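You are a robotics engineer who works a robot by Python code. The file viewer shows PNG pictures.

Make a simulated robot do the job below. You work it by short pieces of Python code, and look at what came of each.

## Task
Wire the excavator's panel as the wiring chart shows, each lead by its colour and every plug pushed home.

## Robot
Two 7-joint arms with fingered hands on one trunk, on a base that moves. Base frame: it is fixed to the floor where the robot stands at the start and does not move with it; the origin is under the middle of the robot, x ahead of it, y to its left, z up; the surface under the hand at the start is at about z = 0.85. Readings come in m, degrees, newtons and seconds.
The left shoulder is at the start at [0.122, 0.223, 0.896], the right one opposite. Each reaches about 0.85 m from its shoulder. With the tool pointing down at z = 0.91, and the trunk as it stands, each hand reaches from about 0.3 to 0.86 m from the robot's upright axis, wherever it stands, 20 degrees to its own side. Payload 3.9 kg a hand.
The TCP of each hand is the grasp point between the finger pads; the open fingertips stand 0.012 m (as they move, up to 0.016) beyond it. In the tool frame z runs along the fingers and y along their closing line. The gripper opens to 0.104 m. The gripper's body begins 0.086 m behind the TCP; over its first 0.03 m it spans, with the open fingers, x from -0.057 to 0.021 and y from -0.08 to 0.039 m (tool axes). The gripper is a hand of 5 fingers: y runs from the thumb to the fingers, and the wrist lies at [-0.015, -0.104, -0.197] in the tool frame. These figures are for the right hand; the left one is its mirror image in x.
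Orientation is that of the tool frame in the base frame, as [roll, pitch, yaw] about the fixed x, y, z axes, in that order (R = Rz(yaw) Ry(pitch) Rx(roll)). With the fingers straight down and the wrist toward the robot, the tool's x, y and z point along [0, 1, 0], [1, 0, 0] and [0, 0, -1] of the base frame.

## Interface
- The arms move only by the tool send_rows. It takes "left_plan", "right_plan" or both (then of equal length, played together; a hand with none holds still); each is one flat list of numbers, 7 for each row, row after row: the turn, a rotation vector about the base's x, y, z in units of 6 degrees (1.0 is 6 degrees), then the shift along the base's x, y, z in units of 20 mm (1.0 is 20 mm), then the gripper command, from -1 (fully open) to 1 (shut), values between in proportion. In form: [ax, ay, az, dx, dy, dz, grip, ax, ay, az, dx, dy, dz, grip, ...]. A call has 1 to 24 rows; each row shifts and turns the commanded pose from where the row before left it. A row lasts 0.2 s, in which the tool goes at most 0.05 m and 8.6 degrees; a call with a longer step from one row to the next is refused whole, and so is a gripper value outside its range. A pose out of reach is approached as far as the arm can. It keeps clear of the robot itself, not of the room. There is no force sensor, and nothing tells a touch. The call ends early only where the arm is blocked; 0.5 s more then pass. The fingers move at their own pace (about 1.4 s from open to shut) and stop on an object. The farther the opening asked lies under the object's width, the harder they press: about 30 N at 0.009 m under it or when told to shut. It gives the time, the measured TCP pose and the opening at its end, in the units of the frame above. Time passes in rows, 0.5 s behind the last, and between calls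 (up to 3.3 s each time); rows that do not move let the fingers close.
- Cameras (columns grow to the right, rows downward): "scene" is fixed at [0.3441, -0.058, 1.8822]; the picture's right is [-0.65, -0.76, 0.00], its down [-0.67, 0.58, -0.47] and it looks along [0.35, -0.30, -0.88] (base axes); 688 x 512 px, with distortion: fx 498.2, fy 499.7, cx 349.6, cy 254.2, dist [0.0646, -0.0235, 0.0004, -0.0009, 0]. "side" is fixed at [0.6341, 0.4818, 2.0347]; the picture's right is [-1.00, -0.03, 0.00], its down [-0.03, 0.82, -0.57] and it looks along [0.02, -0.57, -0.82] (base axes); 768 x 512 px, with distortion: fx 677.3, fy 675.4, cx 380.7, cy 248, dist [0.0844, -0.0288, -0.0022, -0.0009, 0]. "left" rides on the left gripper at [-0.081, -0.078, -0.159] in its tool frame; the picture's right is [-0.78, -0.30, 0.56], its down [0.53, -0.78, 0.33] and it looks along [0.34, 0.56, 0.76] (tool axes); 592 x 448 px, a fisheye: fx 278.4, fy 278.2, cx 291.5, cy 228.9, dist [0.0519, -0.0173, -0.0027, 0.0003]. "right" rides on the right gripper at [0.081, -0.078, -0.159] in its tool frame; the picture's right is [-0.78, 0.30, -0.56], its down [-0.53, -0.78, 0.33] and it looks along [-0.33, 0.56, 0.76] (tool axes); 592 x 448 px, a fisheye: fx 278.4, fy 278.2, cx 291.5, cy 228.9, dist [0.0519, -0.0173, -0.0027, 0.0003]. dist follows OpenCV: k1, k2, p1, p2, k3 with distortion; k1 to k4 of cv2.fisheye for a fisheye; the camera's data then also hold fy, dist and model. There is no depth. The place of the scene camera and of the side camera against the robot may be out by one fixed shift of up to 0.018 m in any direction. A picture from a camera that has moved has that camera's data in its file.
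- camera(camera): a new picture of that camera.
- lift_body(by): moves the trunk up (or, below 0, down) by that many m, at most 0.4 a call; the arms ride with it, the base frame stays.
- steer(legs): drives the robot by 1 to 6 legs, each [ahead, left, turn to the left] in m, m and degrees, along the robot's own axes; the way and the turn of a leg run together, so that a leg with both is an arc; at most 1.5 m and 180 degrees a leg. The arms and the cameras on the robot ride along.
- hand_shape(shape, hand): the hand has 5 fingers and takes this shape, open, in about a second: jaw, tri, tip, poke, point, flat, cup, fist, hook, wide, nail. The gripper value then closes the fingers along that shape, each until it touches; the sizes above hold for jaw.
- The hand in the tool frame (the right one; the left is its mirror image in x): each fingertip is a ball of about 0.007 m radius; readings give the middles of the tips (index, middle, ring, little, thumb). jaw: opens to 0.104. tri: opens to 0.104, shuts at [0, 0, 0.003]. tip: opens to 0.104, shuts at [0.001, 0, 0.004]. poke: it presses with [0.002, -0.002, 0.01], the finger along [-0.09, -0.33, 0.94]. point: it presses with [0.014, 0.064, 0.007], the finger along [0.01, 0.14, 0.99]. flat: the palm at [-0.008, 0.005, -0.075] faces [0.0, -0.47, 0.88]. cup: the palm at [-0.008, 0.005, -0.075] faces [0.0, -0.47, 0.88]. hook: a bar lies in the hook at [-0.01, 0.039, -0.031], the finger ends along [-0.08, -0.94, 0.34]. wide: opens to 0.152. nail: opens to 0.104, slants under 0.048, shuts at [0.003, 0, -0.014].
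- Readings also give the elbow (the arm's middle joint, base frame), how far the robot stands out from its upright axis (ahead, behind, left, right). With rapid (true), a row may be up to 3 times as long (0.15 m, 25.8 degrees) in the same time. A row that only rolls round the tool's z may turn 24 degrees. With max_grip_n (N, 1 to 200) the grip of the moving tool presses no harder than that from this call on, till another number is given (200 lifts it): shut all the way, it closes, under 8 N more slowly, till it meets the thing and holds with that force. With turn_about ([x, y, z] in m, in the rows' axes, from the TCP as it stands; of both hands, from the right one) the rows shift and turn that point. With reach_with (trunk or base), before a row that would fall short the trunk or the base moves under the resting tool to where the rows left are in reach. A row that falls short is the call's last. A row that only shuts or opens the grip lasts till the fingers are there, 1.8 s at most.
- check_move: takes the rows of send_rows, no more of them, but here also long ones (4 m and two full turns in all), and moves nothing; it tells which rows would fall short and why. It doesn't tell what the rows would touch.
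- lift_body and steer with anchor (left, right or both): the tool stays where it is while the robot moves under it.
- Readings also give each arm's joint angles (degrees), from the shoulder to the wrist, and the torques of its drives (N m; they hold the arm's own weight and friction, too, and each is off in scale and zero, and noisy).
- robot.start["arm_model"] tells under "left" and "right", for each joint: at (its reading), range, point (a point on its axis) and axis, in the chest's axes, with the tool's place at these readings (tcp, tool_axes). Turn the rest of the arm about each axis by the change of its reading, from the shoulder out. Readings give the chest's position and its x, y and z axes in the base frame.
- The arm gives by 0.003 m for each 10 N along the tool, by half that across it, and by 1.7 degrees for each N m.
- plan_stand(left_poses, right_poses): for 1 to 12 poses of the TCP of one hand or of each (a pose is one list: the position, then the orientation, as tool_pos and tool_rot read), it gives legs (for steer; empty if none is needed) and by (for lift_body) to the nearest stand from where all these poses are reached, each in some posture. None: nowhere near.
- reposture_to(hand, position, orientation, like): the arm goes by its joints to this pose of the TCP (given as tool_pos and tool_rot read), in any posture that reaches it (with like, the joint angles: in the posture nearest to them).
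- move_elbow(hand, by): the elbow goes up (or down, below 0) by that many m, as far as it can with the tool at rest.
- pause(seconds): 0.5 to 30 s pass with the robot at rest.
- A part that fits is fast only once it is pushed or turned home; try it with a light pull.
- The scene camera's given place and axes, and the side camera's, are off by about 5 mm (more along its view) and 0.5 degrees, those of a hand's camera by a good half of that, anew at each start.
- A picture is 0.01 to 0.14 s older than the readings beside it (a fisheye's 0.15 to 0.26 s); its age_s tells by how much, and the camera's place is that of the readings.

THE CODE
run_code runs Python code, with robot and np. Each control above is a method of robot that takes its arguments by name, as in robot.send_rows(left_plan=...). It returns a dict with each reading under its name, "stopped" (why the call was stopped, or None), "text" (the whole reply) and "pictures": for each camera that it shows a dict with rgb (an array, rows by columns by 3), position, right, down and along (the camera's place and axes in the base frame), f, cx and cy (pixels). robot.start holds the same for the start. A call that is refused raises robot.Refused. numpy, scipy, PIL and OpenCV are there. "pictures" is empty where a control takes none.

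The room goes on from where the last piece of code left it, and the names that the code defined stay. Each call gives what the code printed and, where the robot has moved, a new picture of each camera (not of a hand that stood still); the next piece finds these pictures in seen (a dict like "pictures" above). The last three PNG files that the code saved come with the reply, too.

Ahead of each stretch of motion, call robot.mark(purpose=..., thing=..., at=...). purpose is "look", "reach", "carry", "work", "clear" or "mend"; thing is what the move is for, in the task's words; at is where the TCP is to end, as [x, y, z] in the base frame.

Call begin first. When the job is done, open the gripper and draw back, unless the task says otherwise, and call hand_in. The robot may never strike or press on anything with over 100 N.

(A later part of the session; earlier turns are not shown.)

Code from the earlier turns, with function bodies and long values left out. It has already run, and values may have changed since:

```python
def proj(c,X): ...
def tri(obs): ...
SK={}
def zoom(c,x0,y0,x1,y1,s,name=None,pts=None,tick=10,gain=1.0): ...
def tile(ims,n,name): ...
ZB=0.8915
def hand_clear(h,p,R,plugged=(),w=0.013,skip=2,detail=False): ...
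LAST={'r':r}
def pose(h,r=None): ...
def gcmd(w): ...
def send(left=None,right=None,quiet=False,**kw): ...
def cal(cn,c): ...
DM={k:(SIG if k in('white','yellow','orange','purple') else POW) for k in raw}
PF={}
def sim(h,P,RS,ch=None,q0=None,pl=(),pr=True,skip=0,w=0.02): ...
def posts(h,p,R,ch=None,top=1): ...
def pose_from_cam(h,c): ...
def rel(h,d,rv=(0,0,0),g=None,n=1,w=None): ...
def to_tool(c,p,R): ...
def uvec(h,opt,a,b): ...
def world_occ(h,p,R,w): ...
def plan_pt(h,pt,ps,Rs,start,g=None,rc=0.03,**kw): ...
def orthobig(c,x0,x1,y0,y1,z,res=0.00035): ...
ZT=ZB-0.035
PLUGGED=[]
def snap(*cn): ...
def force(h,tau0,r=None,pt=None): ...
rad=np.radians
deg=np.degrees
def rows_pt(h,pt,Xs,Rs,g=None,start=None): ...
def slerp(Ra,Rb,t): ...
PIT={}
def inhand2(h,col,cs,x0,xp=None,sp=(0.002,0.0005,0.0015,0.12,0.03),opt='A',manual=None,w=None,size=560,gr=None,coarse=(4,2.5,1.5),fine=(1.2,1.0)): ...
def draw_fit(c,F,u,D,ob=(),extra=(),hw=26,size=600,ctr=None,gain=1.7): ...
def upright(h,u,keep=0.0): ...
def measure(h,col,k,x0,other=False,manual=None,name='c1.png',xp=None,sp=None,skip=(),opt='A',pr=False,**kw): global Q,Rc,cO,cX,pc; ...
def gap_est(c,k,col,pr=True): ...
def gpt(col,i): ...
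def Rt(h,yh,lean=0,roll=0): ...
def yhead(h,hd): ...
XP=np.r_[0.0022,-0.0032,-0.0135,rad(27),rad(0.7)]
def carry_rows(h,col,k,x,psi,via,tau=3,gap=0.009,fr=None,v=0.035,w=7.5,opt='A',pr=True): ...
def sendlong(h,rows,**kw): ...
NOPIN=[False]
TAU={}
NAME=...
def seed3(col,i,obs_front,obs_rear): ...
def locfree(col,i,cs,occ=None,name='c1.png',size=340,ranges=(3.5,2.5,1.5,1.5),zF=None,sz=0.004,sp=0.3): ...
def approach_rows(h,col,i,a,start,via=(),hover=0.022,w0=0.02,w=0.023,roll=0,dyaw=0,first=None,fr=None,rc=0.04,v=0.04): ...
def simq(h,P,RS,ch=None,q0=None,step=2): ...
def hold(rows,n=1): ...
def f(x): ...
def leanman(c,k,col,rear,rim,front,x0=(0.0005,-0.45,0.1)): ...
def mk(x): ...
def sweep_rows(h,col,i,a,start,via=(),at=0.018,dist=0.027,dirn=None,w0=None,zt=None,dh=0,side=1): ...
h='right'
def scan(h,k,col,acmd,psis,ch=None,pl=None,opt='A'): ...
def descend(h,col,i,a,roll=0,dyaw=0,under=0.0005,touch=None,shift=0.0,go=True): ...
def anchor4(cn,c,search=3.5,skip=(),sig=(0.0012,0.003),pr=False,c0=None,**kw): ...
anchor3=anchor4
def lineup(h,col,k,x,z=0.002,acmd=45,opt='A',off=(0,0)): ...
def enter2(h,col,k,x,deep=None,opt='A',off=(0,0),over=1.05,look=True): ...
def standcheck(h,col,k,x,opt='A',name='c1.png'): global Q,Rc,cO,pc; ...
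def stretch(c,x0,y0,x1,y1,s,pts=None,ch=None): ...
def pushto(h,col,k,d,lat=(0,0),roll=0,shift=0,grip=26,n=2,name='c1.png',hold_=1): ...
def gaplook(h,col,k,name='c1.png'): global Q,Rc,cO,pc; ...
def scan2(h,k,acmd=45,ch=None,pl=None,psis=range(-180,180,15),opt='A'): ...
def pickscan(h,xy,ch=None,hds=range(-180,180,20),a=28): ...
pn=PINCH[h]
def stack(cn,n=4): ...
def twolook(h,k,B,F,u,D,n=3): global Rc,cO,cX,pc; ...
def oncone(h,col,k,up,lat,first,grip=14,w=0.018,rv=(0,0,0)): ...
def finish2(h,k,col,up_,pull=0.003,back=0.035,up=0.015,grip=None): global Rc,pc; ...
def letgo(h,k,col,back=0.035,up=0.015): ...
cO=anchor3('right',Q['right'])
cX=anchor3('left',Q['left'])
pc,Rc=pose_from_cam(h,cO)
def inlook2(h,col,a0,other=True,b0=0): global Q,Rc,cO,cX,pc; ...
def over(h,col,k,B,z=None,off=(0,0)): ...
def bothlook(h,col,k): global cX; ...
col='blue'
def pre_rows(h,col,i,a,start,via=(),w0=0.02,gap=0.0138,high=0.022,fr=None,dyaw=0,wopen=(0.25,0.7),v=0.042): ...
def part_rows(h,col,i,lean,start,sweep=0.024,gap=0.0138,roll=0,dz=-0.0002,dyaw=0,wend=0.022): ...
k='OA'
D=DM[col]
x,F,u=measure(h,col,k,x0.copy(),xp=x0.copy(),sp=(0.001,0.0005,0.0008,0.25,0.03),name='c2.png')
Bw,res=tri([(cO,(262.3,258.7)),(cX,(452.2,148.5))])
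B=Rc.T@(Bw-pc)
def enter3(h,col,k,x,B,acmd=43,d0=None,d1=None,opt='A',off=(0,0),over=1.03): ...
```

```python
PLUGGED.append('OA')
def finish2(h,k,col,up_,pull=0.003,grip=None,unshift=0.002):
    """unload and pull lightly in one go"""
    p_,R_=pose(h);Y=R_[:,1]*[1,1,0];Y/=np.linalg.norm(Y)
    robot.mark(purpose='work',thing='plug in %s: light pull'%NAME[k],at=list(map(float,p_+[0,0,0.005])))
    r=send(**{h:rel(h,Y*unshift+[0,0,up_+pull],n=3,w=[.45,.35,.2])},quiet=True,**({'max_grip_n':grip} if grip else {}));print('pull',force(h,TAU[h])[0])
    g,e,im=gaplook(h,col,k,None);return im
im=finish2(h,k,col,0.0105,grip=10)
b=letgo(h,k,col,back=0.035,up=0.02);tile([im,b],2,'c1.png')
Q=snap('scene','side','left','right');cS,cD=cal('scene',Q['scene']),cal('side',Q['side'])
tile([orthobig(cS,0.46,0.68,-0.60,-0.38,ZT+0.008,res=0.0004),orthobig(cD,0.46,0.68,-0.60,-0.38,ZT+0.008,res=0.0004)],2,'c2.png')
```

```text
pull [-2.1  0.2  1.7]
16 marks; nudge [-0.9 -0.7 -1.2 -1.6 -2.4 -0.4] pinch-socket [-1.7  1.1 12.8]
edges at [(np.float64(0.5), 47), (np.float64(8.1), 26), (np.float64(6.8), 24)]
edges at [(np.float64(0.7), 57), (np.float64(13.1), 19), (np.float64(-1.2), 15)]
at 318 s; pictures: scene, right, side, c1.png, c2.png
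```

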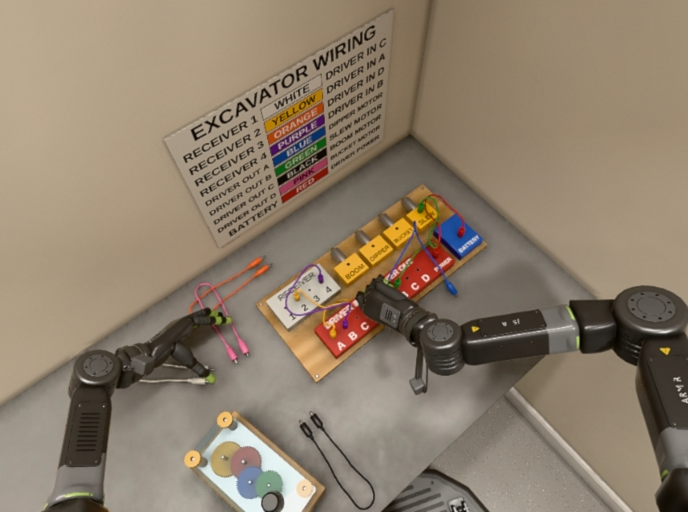

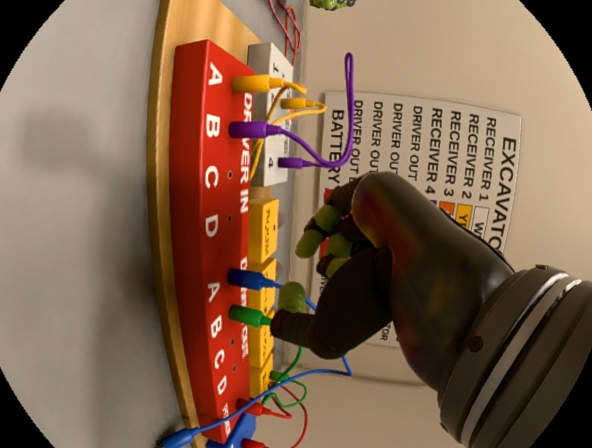

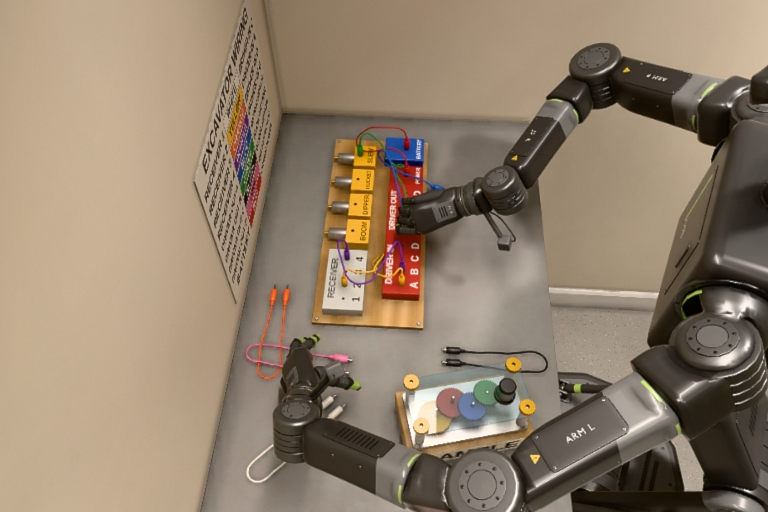

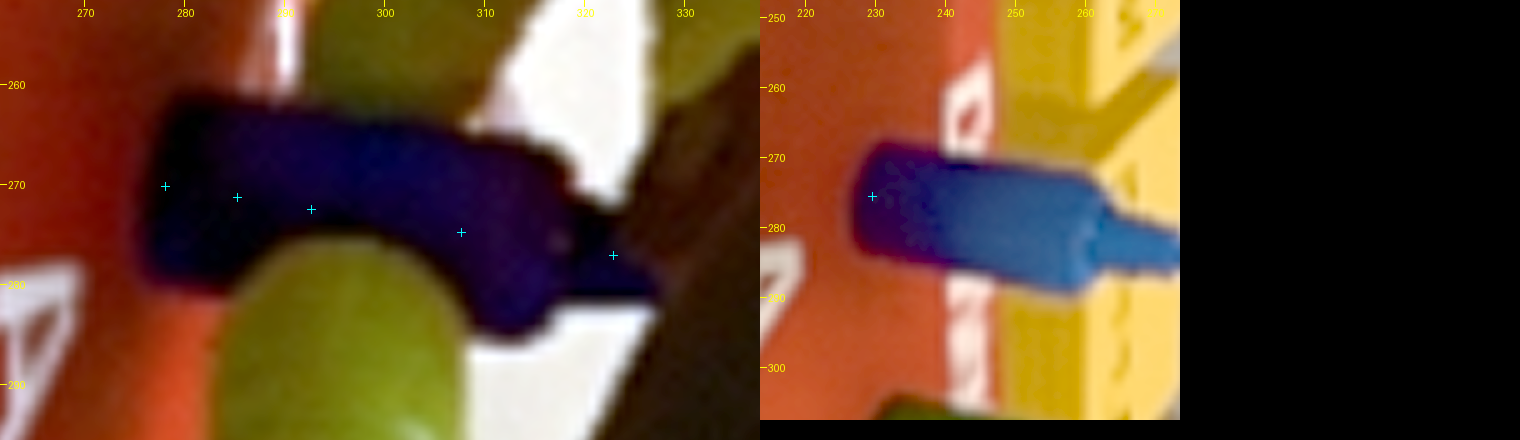

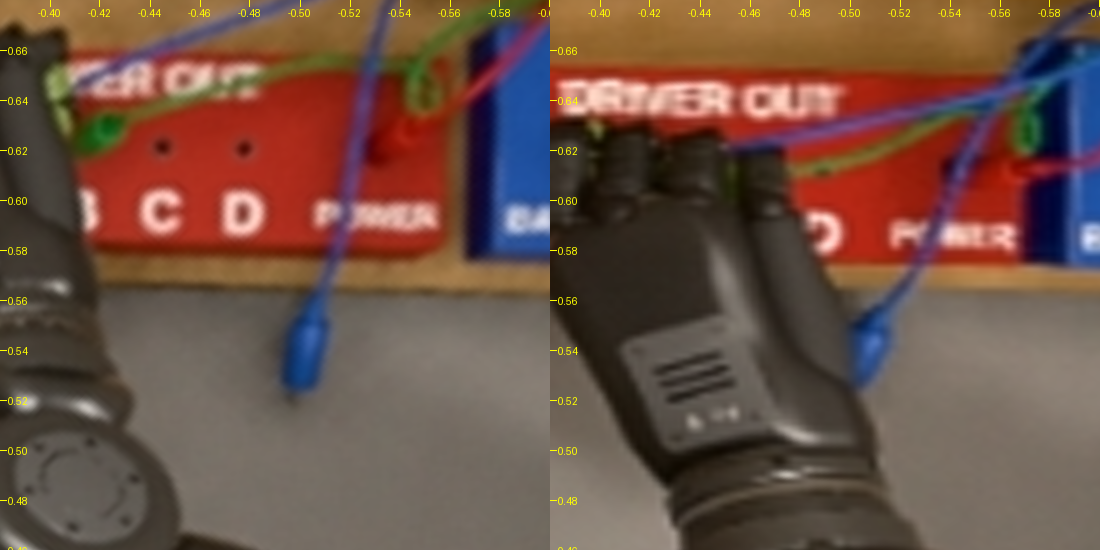

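```python
cO=anchor3('right',Q['right']);cX=anchor3('left',Q['left']);pc,Rc=pose_from_cam(h,cO)
X=np.array([0.538,-0.502,0.865]);ims=[]
for c,hw in((cO,30),(cX,20),(cS,14),(cD,14)):
    m=np.round(proj(c,X)[0]).astype(int);ims.append(zoom(c,m[0]-hw,m[1]-hw,m[0]+hw,m[1]+hw,240//hw,gain=1.5))
tile(ims,2,'c1.png')
```

```text
at 318 s; pictures: c1.png
```

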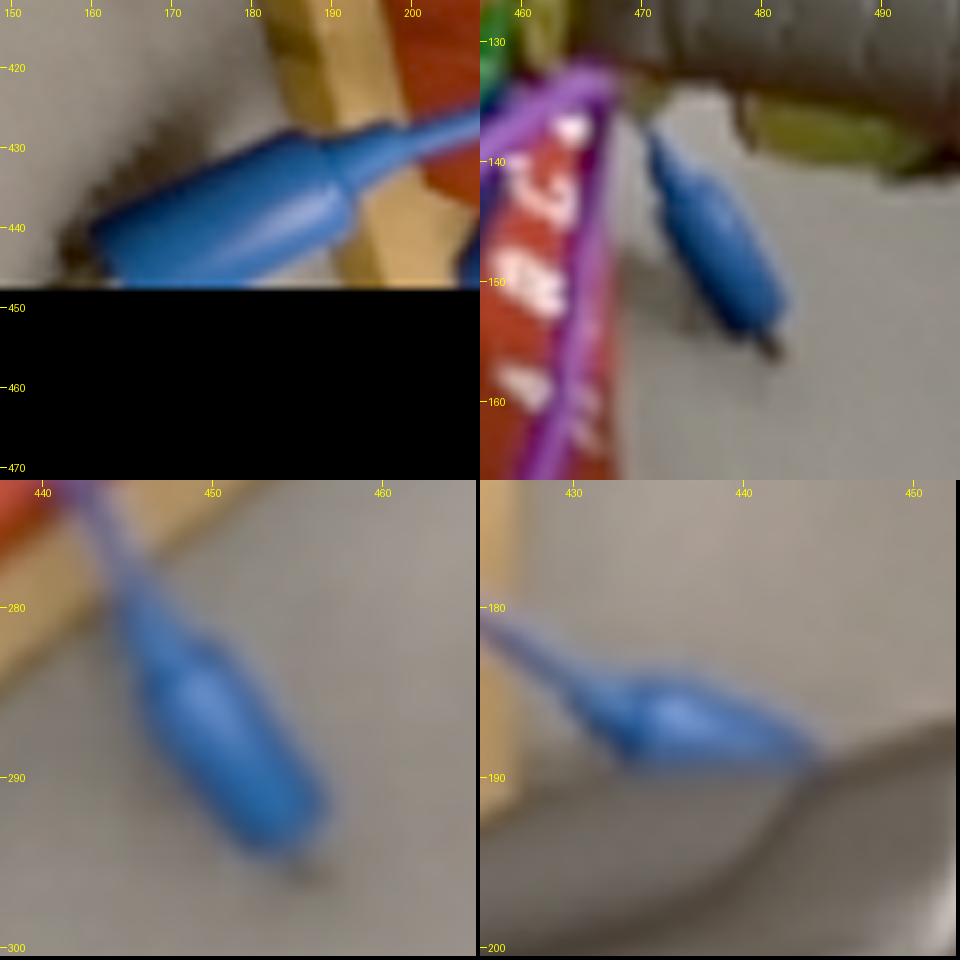

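```python
seed3(col,1,[(cO,(163,446.5)),(cX,(479.3,152.6))],[(cO,(189,434)),(cX,(473.8,143.3))])
ims=locfree(col,1,[cO,cX],size=420)
G=gpt(col,1);hd=PF[col,1][1];p_=deg(PIT[col,1]);print(G)
for a in(18,22,26,30):
    for roll in(0,6):
        R=Rt(h,yhead(h,hd),a+p_,roll);print(a,roll,hand_clear(h,G-R@pn,R,PLUGGED,0.023,2,True))
R=Rt(h,yhead(h,hd),24+p_);posts(h,G-R@pn,R)
```

```text
[ 0.5268 -0.5018  0.8557] -173.97505955650692 -32.632272518295125 0.02567854643074778
blue 1 [ 0.5272 -0.5015  0.8561] [-173.4  -32.9] moved [0.4 0.3 0.4] [29, 44] rms 0.48 pin over table -1.7
[ 0.5405 -0.4999  0.8648]
18 0 {'table': (11.3, 6), 'board': (13.2, 6), 'blocks': (11.7, 14), 'plugs': (26.0, 26)}
18 6 {'table': (7.5, 6), 'board': (10.8, 6), 'blocks': (11.6, 14), 'plugs': (23.5, 26)}
22 0 {'table': (11.3, 6), 'board': (12.8, 6), 'blocks': (9.0, 14), 'plugs': (22.5, 26)}
22 6 {'table': (7.4, 6), 'board': (10.6, 6), 'blocks': (8.9, 14), 'plugs': (19.8, 26)}
26 0 {'table': (11.3, 6), 'board': (12.4, 6), 'blocks': (6.3, 14), 'plugs': (19.3, 26)}
26 6 {'table': (7.4, 6), 'board': (10.4, 6), 'blocks': (6.1, 14), 'plugs': (16.4, 26)}
30 0 {'table': (11.3, 6), 'board': (11.9, 6), 'blocks': (3.6, 14), 'plugs': (14.1, 23)}
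30 6 {'table': (7.3, 6), 'board': (10.1, 6), 'blocks': (3.4, 14), 'plugs': (11.7, 23)}
   [  70.   28.  -89.   42.  123.  -77. -119.] margin 38 clear 98 [ 0.2618 -0.5436  1.1498]
   [  75.   28. -105.   42.  -42.   73.   57.] margin 40 clear 98 [ 0.2709 -0.5445  1.1726]
at 318 s; pictures: c1.png
```

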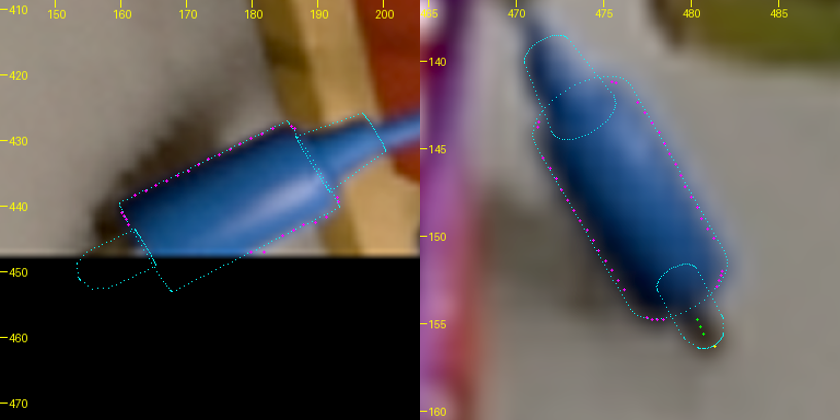

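```python
PF[col,1]=(PF[col,1][0]+[0,0,0.0008],PF[col,1][1])
rows,P,RS=approach_rows(h,col,1,28,(pc,Rc),via=[(0.555,-0.36,0.965)],hover=0.02);simq(h,P,RS,step=1)
```

```text
right 12 rows; joint margin [38 35 35 38 36 44 47 45 41 38 36 35] 
 arm [104  87  73  66  63  61  65  72  85 100  99 100] 
 hand [33 41 48 52 52 54 54 52 48 38 24 21] 
 q end [  74.   27.  -94.   40.  127.  -80. -116.]
at grasp {'table': (12.1, 6), 'board': (12.5, 6), 'blocks': (5.5, 14), 'plugs': (16.9, 23)}
0 [ 71  33 -98 106  11 -54  24] m 38 dq 5
1 [ 75  38 -99 109  21 -47  17] m 35 dq 10
2 [  81   41 -104  109   33  -39    8] m 35 dq 12
3 [  87   43 -109  106   51  -30   -8] m 38 dq 18
4 [  88   44 -111  100   78  -27  -36] m 36 dq 28
5 [  84   45 -103   93   99  -35  -62] m 44 dq 26
6 [  82   44 -100   85  112  -44  -79] m 47 dq 17
7 [ 80  41 -97  76 119 -55 -91] m 45 dq 12
8 [  78   38  -93   65  123  -66 -100] m 41 dq 12
9 [  77   32  -94   51  126  -76 -109] m 38 dq 13
10 [  74   28  -94   43  127  -79 -115] m 36 dq 8
11 [  74   27  -94   40  127  -80 -116] m 35 dq 3
at 318 s; pictures: none, as the robot has not moved
```

```python
robot.mark(purpose='reach',thing='blue lead, second plug',at=list(map(float,gpt(col,1)-RS[-1]@pn)))
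r=sendlong(h,hold(rows),max_grip_n=20)
def prelook2(h,col,i,w=0.023,use_other=True,**kw):
    global Q,cO,cX,pc,Rc
    o='left' if h=='right' else 'right';Q=snap(h,o);cO=anchor3(h,Q[h]);cX=anchor3(o,Q[o]);pc,Rc=pose_from_cam(h,cO);print(len(cO['obs']),np.round(cO['nudge']*1000,1))
    return locfree(col,i,[cO,cX] if use_other else [cO],occ=world_occ(h,pc,Rc,w),size=420,**kw)
ims=prelook2(h,col,1,sz=0.001,sp=0.08)
```

```text
t 321.7 stopped: None chest [0.1077, -0.0897, 1.2579] base [0.1294, -0.1003, -22.7]
right [0.5436, -0.4984, 0.8742] [180.0, 4.6, -173.1] open 0.021 
   q [75.8, 26.2, -101.0, 39.8, 132.7, -78.9, -117.9] elbow [0.2777, -0.54, 1.1802] 
   tips [0.0016, 0.0174, -0.0125] [0.001, -0.0192, -0.0152] tau [21.07, 1.43, 3.01, -0.52, 0.97, -0.45, -0.07]
(with 74 edges) 7 [-1.4  1.1 -2.3 -0.1 -0.2 -1.9]
blue 1 [ 0.527  -0.5001  0.8562] [-180.6  -32.8] moved [-0.1  1.4 -0.7] [42, 43] rms 0.58 pin over table -1.5
at 322 s; pictures: scene, right, side, c1.png
```

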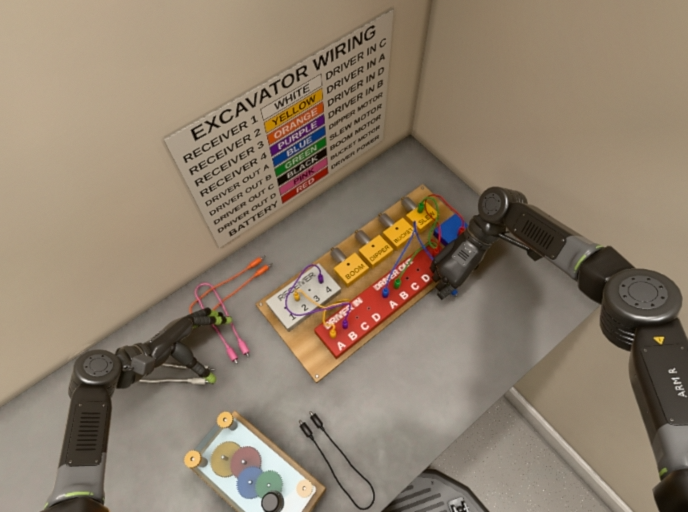

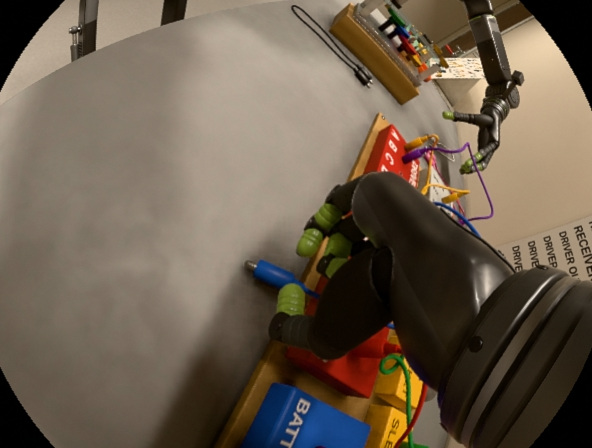

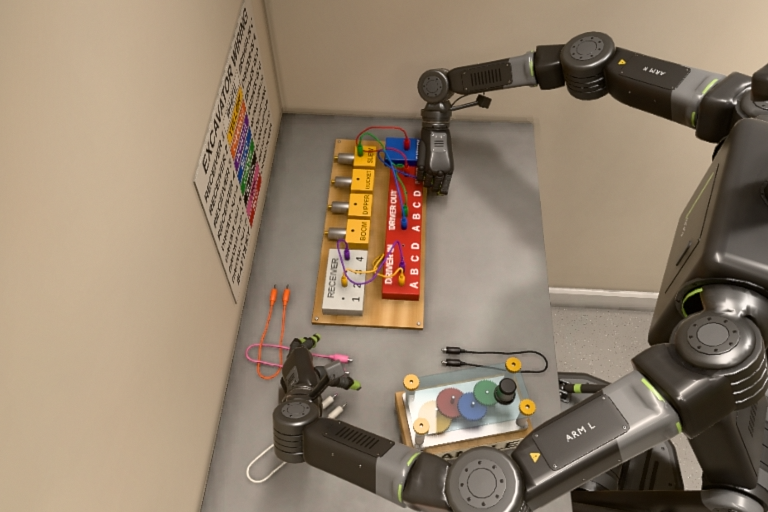

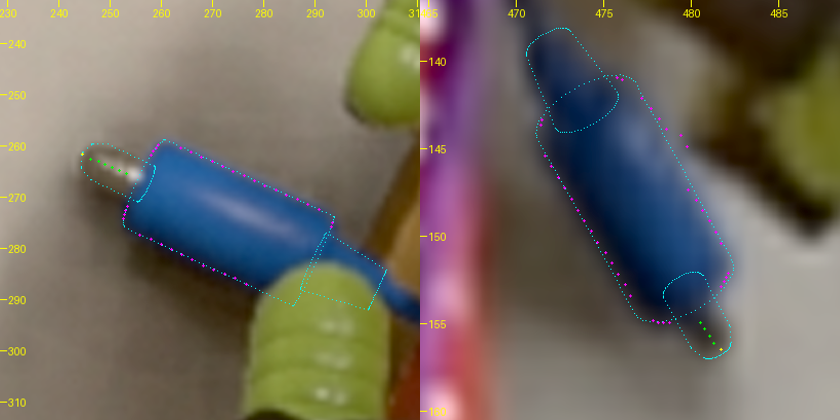

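```python
w=descend(h,col,1,28,under=0.0)
def inlook2(h,col,a0,b0=0):
    global Q,cO,cX,pc,Rc
    o='left' if h=='right' else 'right';Q=snap(h,o);cO=anchor3(h,Q[h]);cX=anchor3(o,Q[o]);pc,Rc=pose_from_cam(h,cO);xp=np.r_[XPH(h),rad(a0),b0];D=DM[col]
    cs=[to_tool(cO,pc,Rc),to_tool(cX,pc,Rc)];NOPIN[0]=True
    try: x,F,u,OB=inhand2(h,col,cs[:1],xp,xp,(0.002,0.0004,0.001,0.06,0.08))
    finally: NOPIN[0]=False
    tile([draw_fit(c,F,u,D,ob,hw=28,ctr=F-u*0.005,gain=1.8,size=480) for c,ob in zip(cs,OB+[[]])],2,'c1.png');return x
def XPH(h): return XP[:3] if h=='right' else XPL
XPL=np.array([-0.0022,-0.002,-0.0138])
x=inlook2(h,col,28)
```

```text
closed: opening 0.009 tips [0.0032, 0.0101, -0.0135] [0.0032, -0.0143, -0.0146]
pinch [  0.73  -3.18 -16.2 ] a,b [29.  -0.7] tip [23.46 -3.51 -3.58] [30] rms 0.73
at 325 s; pictures: scene, right, side, c1.png
```

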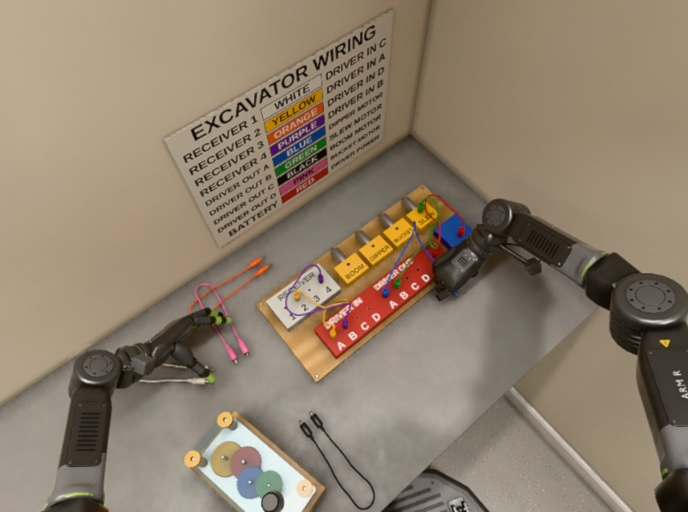

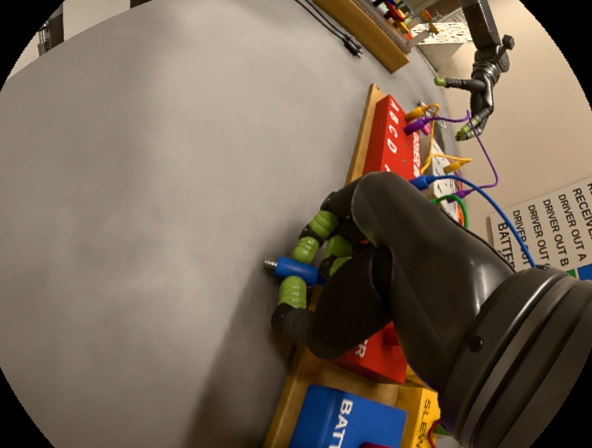

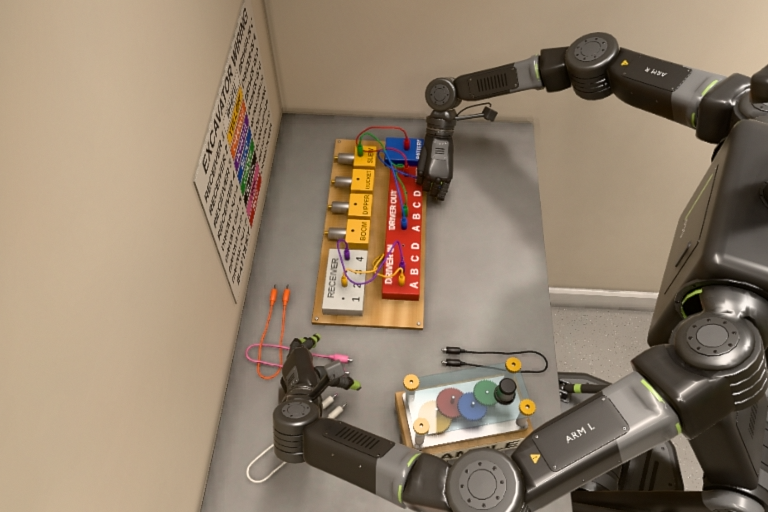

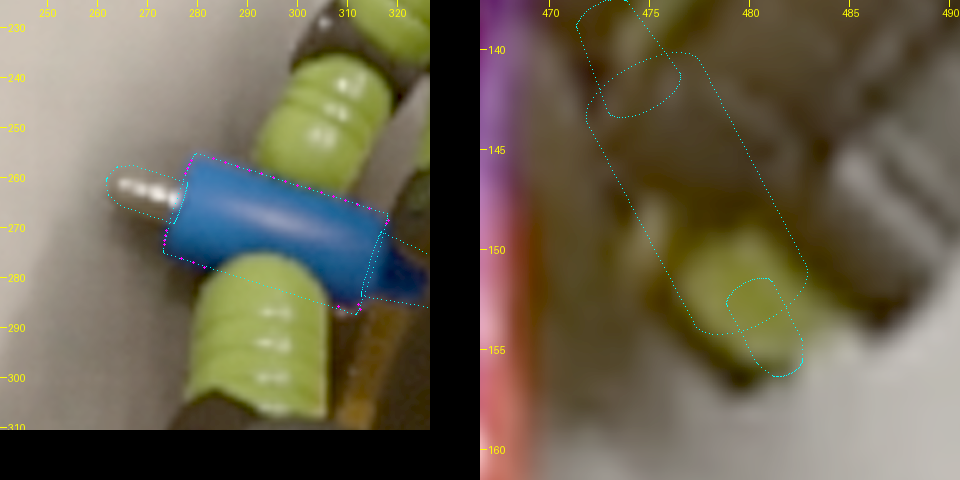

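```python
k='DIP';x0=x.copy();x0[2]=-0.0156;x0[3]=rad(26)
rows,P,RS=carry_rows(h,col,k,x0,40,[(0.545,-0.495,0.965),(0.65,-0.46,1.01)],tau=43-26,gap=0.008);simq(h,P,RS)
robot.mark(purpose='carry',thing='blue plug to DIPPER MOTOR',at=list(map(float,P[-1])))
r=sendlong(h,hold(rows),max_grip_n=8)
x,F,u=measure(h,col,k,x0.copy(),xp=x0.copy(),sp=(0.001,0.0005,0.001,0.25,0.03),name='c2.png')
B=F+u*(D['Lp']-D['rp']);twolook(h,k,B,F,u,D)
```

```text
right 15 rows; joint margin [28 28 28 29 32 38 37 35 30 27 36 44 43 42 42] 
 arm [ 96  95  94  94  74  63  64  72  85 105 116 135 153 160 157] 
 hand [ 9 15 22 31 46 63 64 67 78 84 87 70 46 29 24] 
 q end [ 73.  19. -98.  62.  25. -28.   9.]
0 [  75   29 -104   44  136  -71 -113] m 28 dq 2
2 [  78   30 -105   47  136  -71 -111] m 28 dq 2
4 [  84   40 -106   67  132  -56  -99] m 32 dq 12
6 [  91   43 -110   80  122  -41  -81] m 37 dq 9
8 [  97   36 -117   81  106  -26  -57] m 30 dq 14
10 [  90   28 -111   76   61  -24  -13] m 36 dq 28
12 [ 76  20 -99  65  30 -29   5] m 43 dq 10
14 [ 73  19 -98  62  25 -28   9] m 42 dq 1
t 328.2 stopped: None chest [0.1073, -0.0894, 1.2538] base [0.1294, -0.1003, -22.7]
right [0.7388, -0.4429, 0.911] [179.3, 47.2, 129.8] open 0.0058 
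   q [75.7, 18.6, -103.2, 63.2, 23.8, -27.0, 14.2] elbow [0.3094, -0.5083, 1.1736] 
   tips [0.0033, 0.0084, -0.0132] [0.003, -0.0147, -0.0145] tau [21.28, 0.59, 4.62, 0.23, -0.6, 0.27, 0.0]
(with 107 edges) 4 marks; nudge [-0.8 -1.2 -1.3 -1.5 -2.6  2. ] sd [0.2 0.3 0.3]
pinch [  0.05  -3.33 -14.5 ] a,b [31.4 -1.4] tip [22.23 -3.96 -0.95] [35] rms 0.42
tip-socket mm [ 2.93 -3.41  7.97] axis [-0.137  0.142 -0.98 ]
(with 108 edges) ball-socket by the model [ 3.2 -3.9 10.6] nudge [-0.9 -1.4 -1.1 -1.2 -1.3  2.5]
[265.4 264.1] [248.8 256.8]
[394.9 105.1] [394.2 111.6]
at 328 s; pictures: scene, right, side, c2.png, c1.png
```

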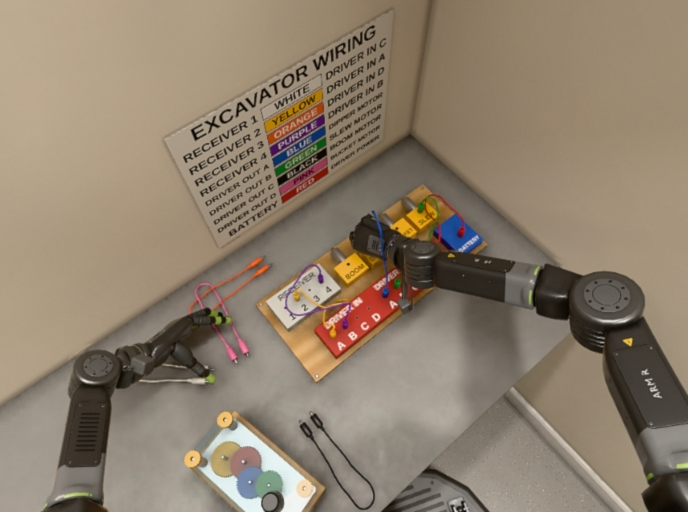

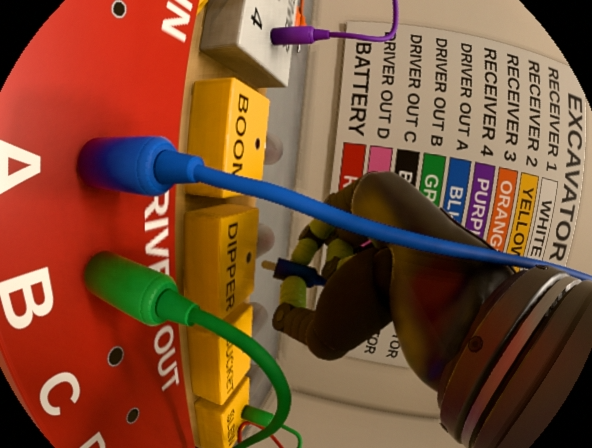

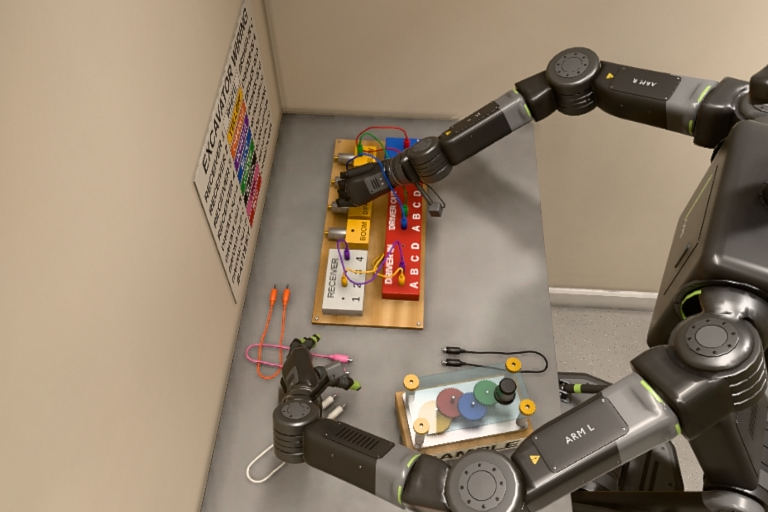

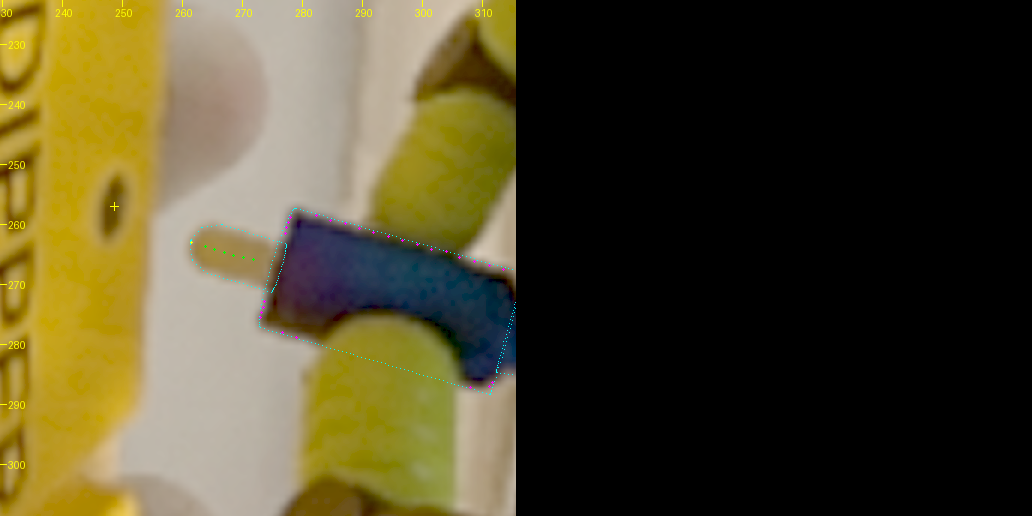

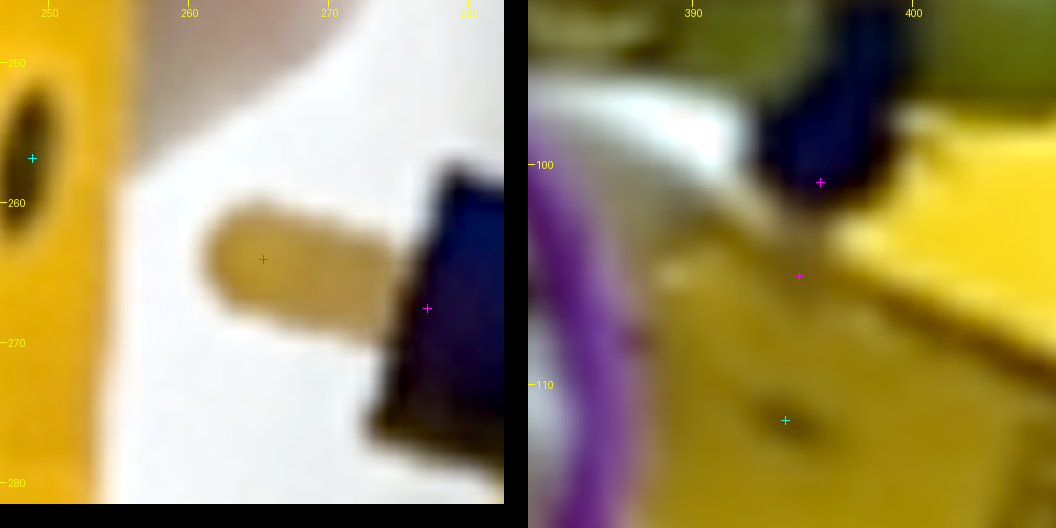

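```python
over(h,col,k,B,off=(0.0002,0))
twolook(h,k,B,F,u,D,n=3)
```

```text
opening 0.0058
(with 103 edges) ball-socket by the model [ 0.7 -1.   4.6] nudge [-1.  -0.1  0.3 -1.5 -0.6 -1.8]
[265.4 264.1] [258.6 261.6]
[394.8 109. ] [394.2 111.6]
at 329 s; pictures: scene, right, side, c1.png
```

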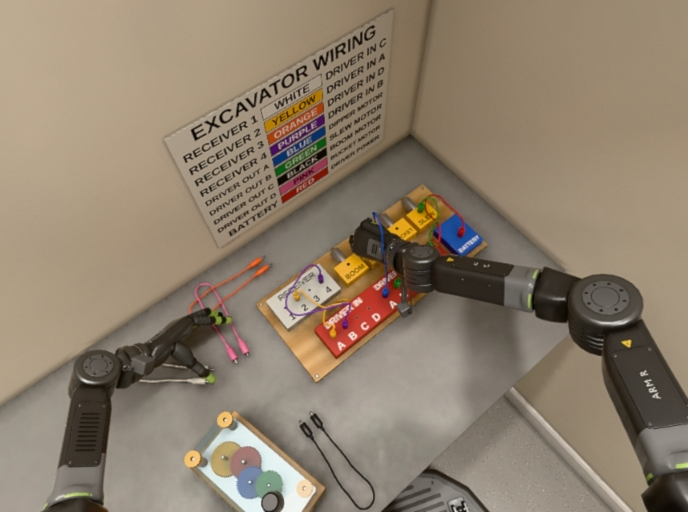

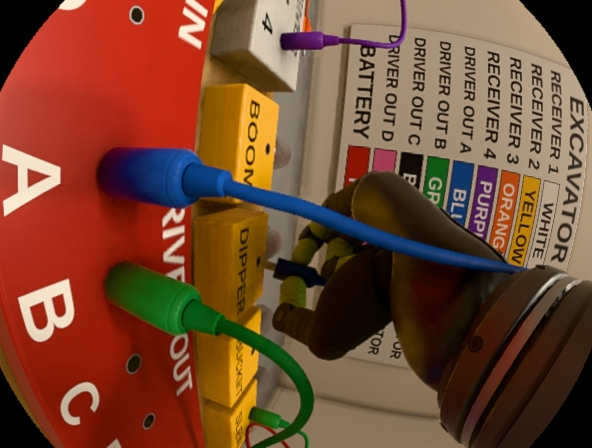

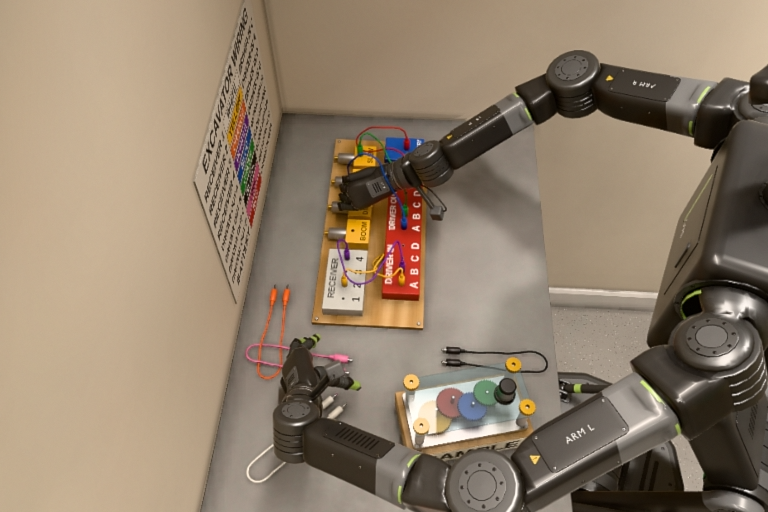

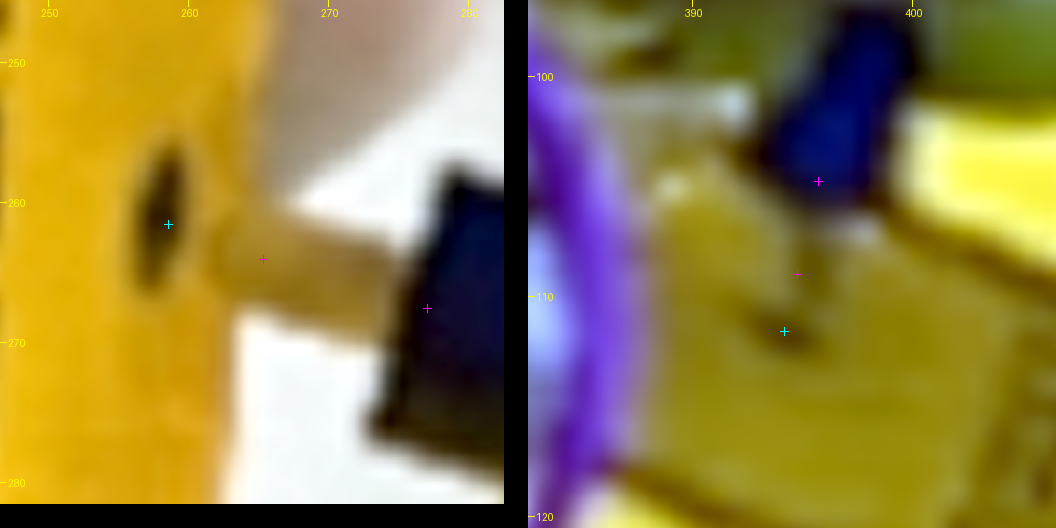

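```python
Bw,res=tri([(cO,(265.4,264.1)),(cX,(395.3,109.0))]);print(np.round((Bw-SK[k])*1000,1),res);B=Rc.T@(Bw-pc)
enter3(h,col,k,x,B,d1=0.0045);g,e=bothlook(h,col,k)
```

```text
[-0.2 -0.7  5.1] [array([0.1, 0.1]), array([-0. ,  0.1])]
force [-0.1 -2.5  7.7] opening 0.0059
(with 83 edges) 4 marks; nudge [ 0.1 -1.2 -0.4  1.3 -0.9 -1.6] pinch-socket [ 0.9  0.3 18.4]
edges at [(np.float64(8.1), 127), (np.float64(5.2), 39), (np.float64(-5.4), 31)]
at 330 s; pictures: scene, right, side, c1.png
```

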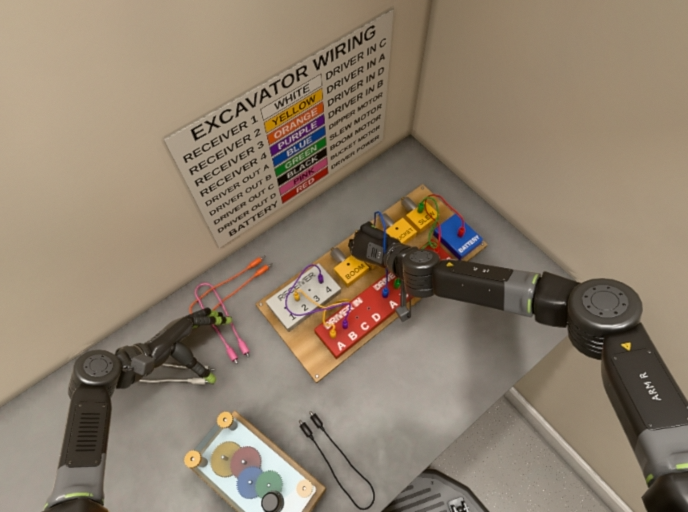

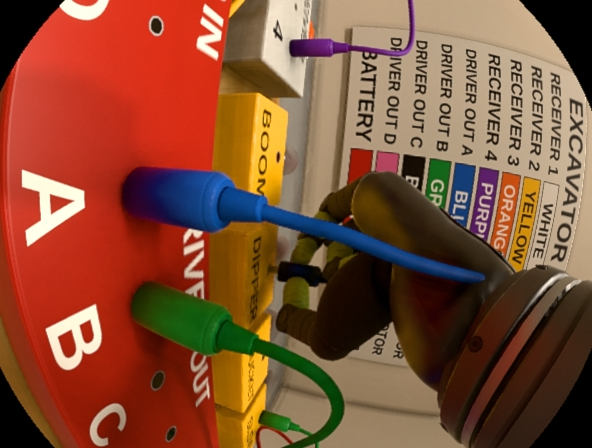

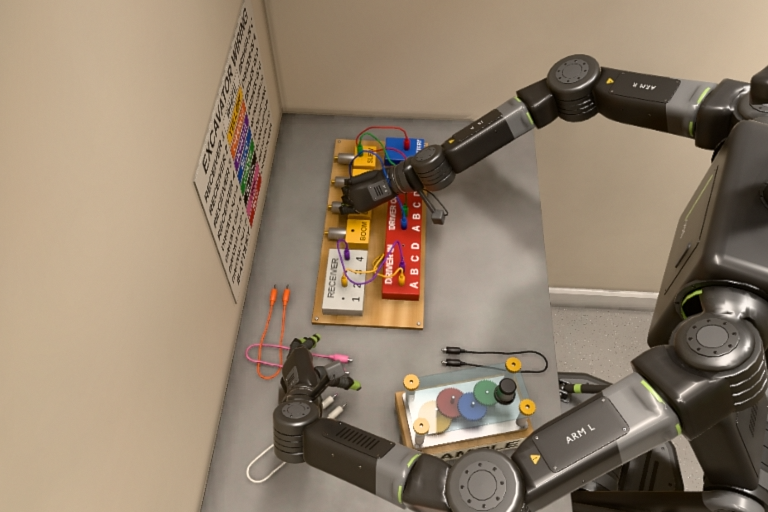

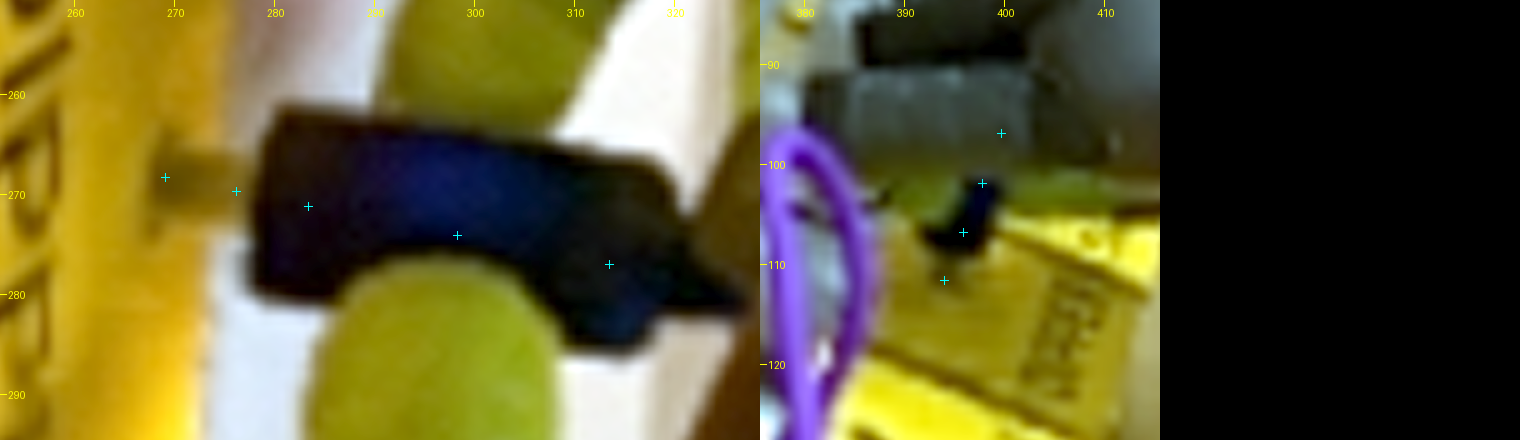

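```python
g,e,im=pushto(h,col,k,0.016,lat=(-0.0011,-0.0005),roll=2.5,shift=0.0015,grip=30,n=5,hold_=2)
```

```text
force [ 3.8 -2.1 17.1] opening 0.0049 tips [0.0023, 0.0104, -0.0118] [-0.0012, -0.0124, -0.0161] None
(with 71 edges) 4 marks; nudge [-1.4 -0.2 -0.1 -0.4  2.8 -3.1] pinch-socket [-2.6  0.2  9.3]
edges at [(np.float64(0.9), 79), (np.float64(-5.5), 34), (np.float64(7.4), 32)]
at 332 s; pictures: scene, right, side, c1.png
```

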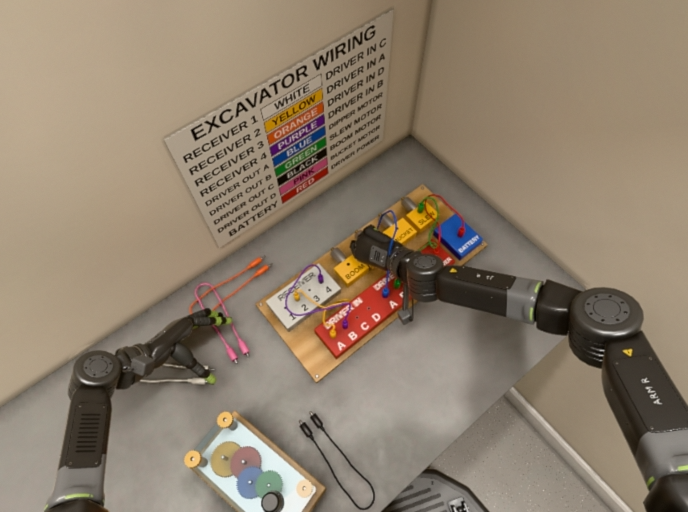

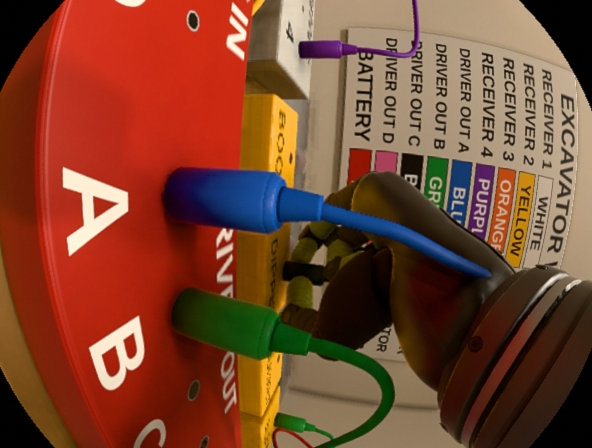

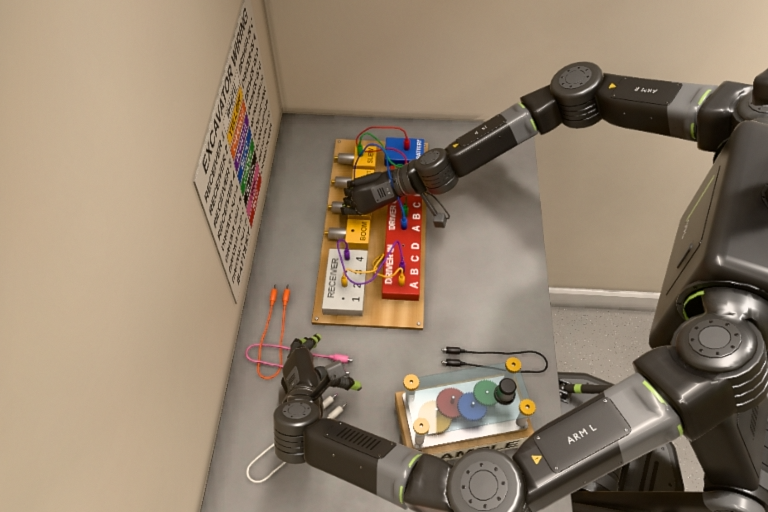

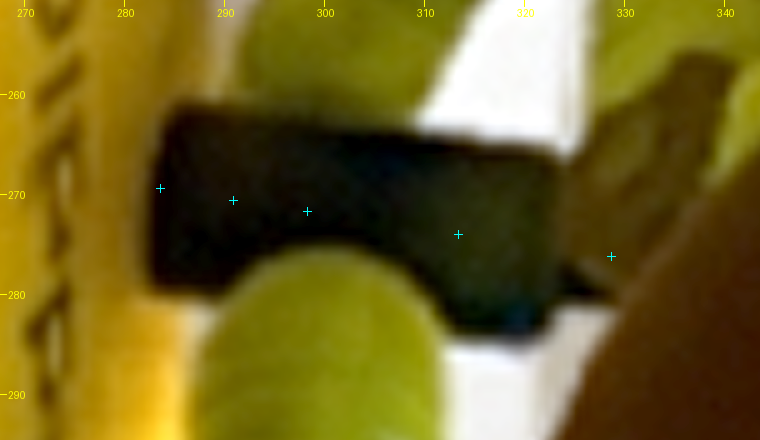

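```python
PLUGGED.append('DIP')
im=finish2(h,k,col,0.0105,pull=0.004,grip=12,unshift=0.0022)
T=pc+Rc@pn;g2=gcmd(0.02)
r1,P1,R1=plan_pt(h,pn,[T-Rc[:,2]*0.03+[0,0,0.008],np.array([0.64,-0.405,0.972]),np.array([0.575,-0.405,0.995])],[Rc]*3,(pc,Rc),g=g2,v=0.028,e0=1.0,e1=1.5,rc=0.03)
sim(h,P1,R1,pl=PLUGGED)
robot.mark(purpose='clear',thing='blue plug in DIPPER MOTOR',at=list(map(float,P1[-1])))
r=send(right=np.r_[rel(h,[0,0,0],g=g2),hold(r1)])
c=anchor3(h,snap(h)[h],skip=(k,));gap_est(c,k,col);m=np.round(proj(c,SK[k]+[0,0,0.012])[0]).astype(int)
tile([im,zoom(c,m[0]-30,m[1]-30,m[0]+30,m[1]+30,7,gain=2,pts=list(proj(c,[SK[k]])))],2,'c1.png')
```

```text
pull [10.2 -2.7 -6. ]
(with 75 edges) 2 marks; nudge [ 0.3 -0.6 -0.2 -1.3 13.  -5.1] pinch-socket [-1.8  0.8 11.1]
edges at [(np.float64(0.9), 84), (np.float64(-0.5), 34), (np.float64(-4.6), 29)]
right 8 rows; joint margin [44 47 47 47 46 40 34 32] 
 arm [153 141 125 110  97  85  74  70] 
 hand [ 5 20 37 37 44 54 64 69] 
 q end [  82.   42. -104.  112.   14.  -51.   27.]
t 336.0 stopped: None chest [0.1068, -0.0894, 1.2574] base [0.1294, -0.1003, -22.7]
right [0.586, -0.4108, 0.9927] [174.4, 47.1, 125.9] open 0.0203 
   q [75.9, 42.4, -96.8, 112.8, 13.4, -52.4, 22.3] elbow [0.2041, -0.5943, 1.195] 
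   tips [0.0029, 0.0173, -0.0139] [0.0028, -0.0173, -0.0145] tau [17.58, 0.77, 4.97, 0.95, -0.91, 0.31, -0.08]
edges at [(np.float64(-5.5), 36), (np.float64(8.2), 35), (np.float64(3.6), 14)]
at 336 s; pictures: scene, right, side, c1.png
```

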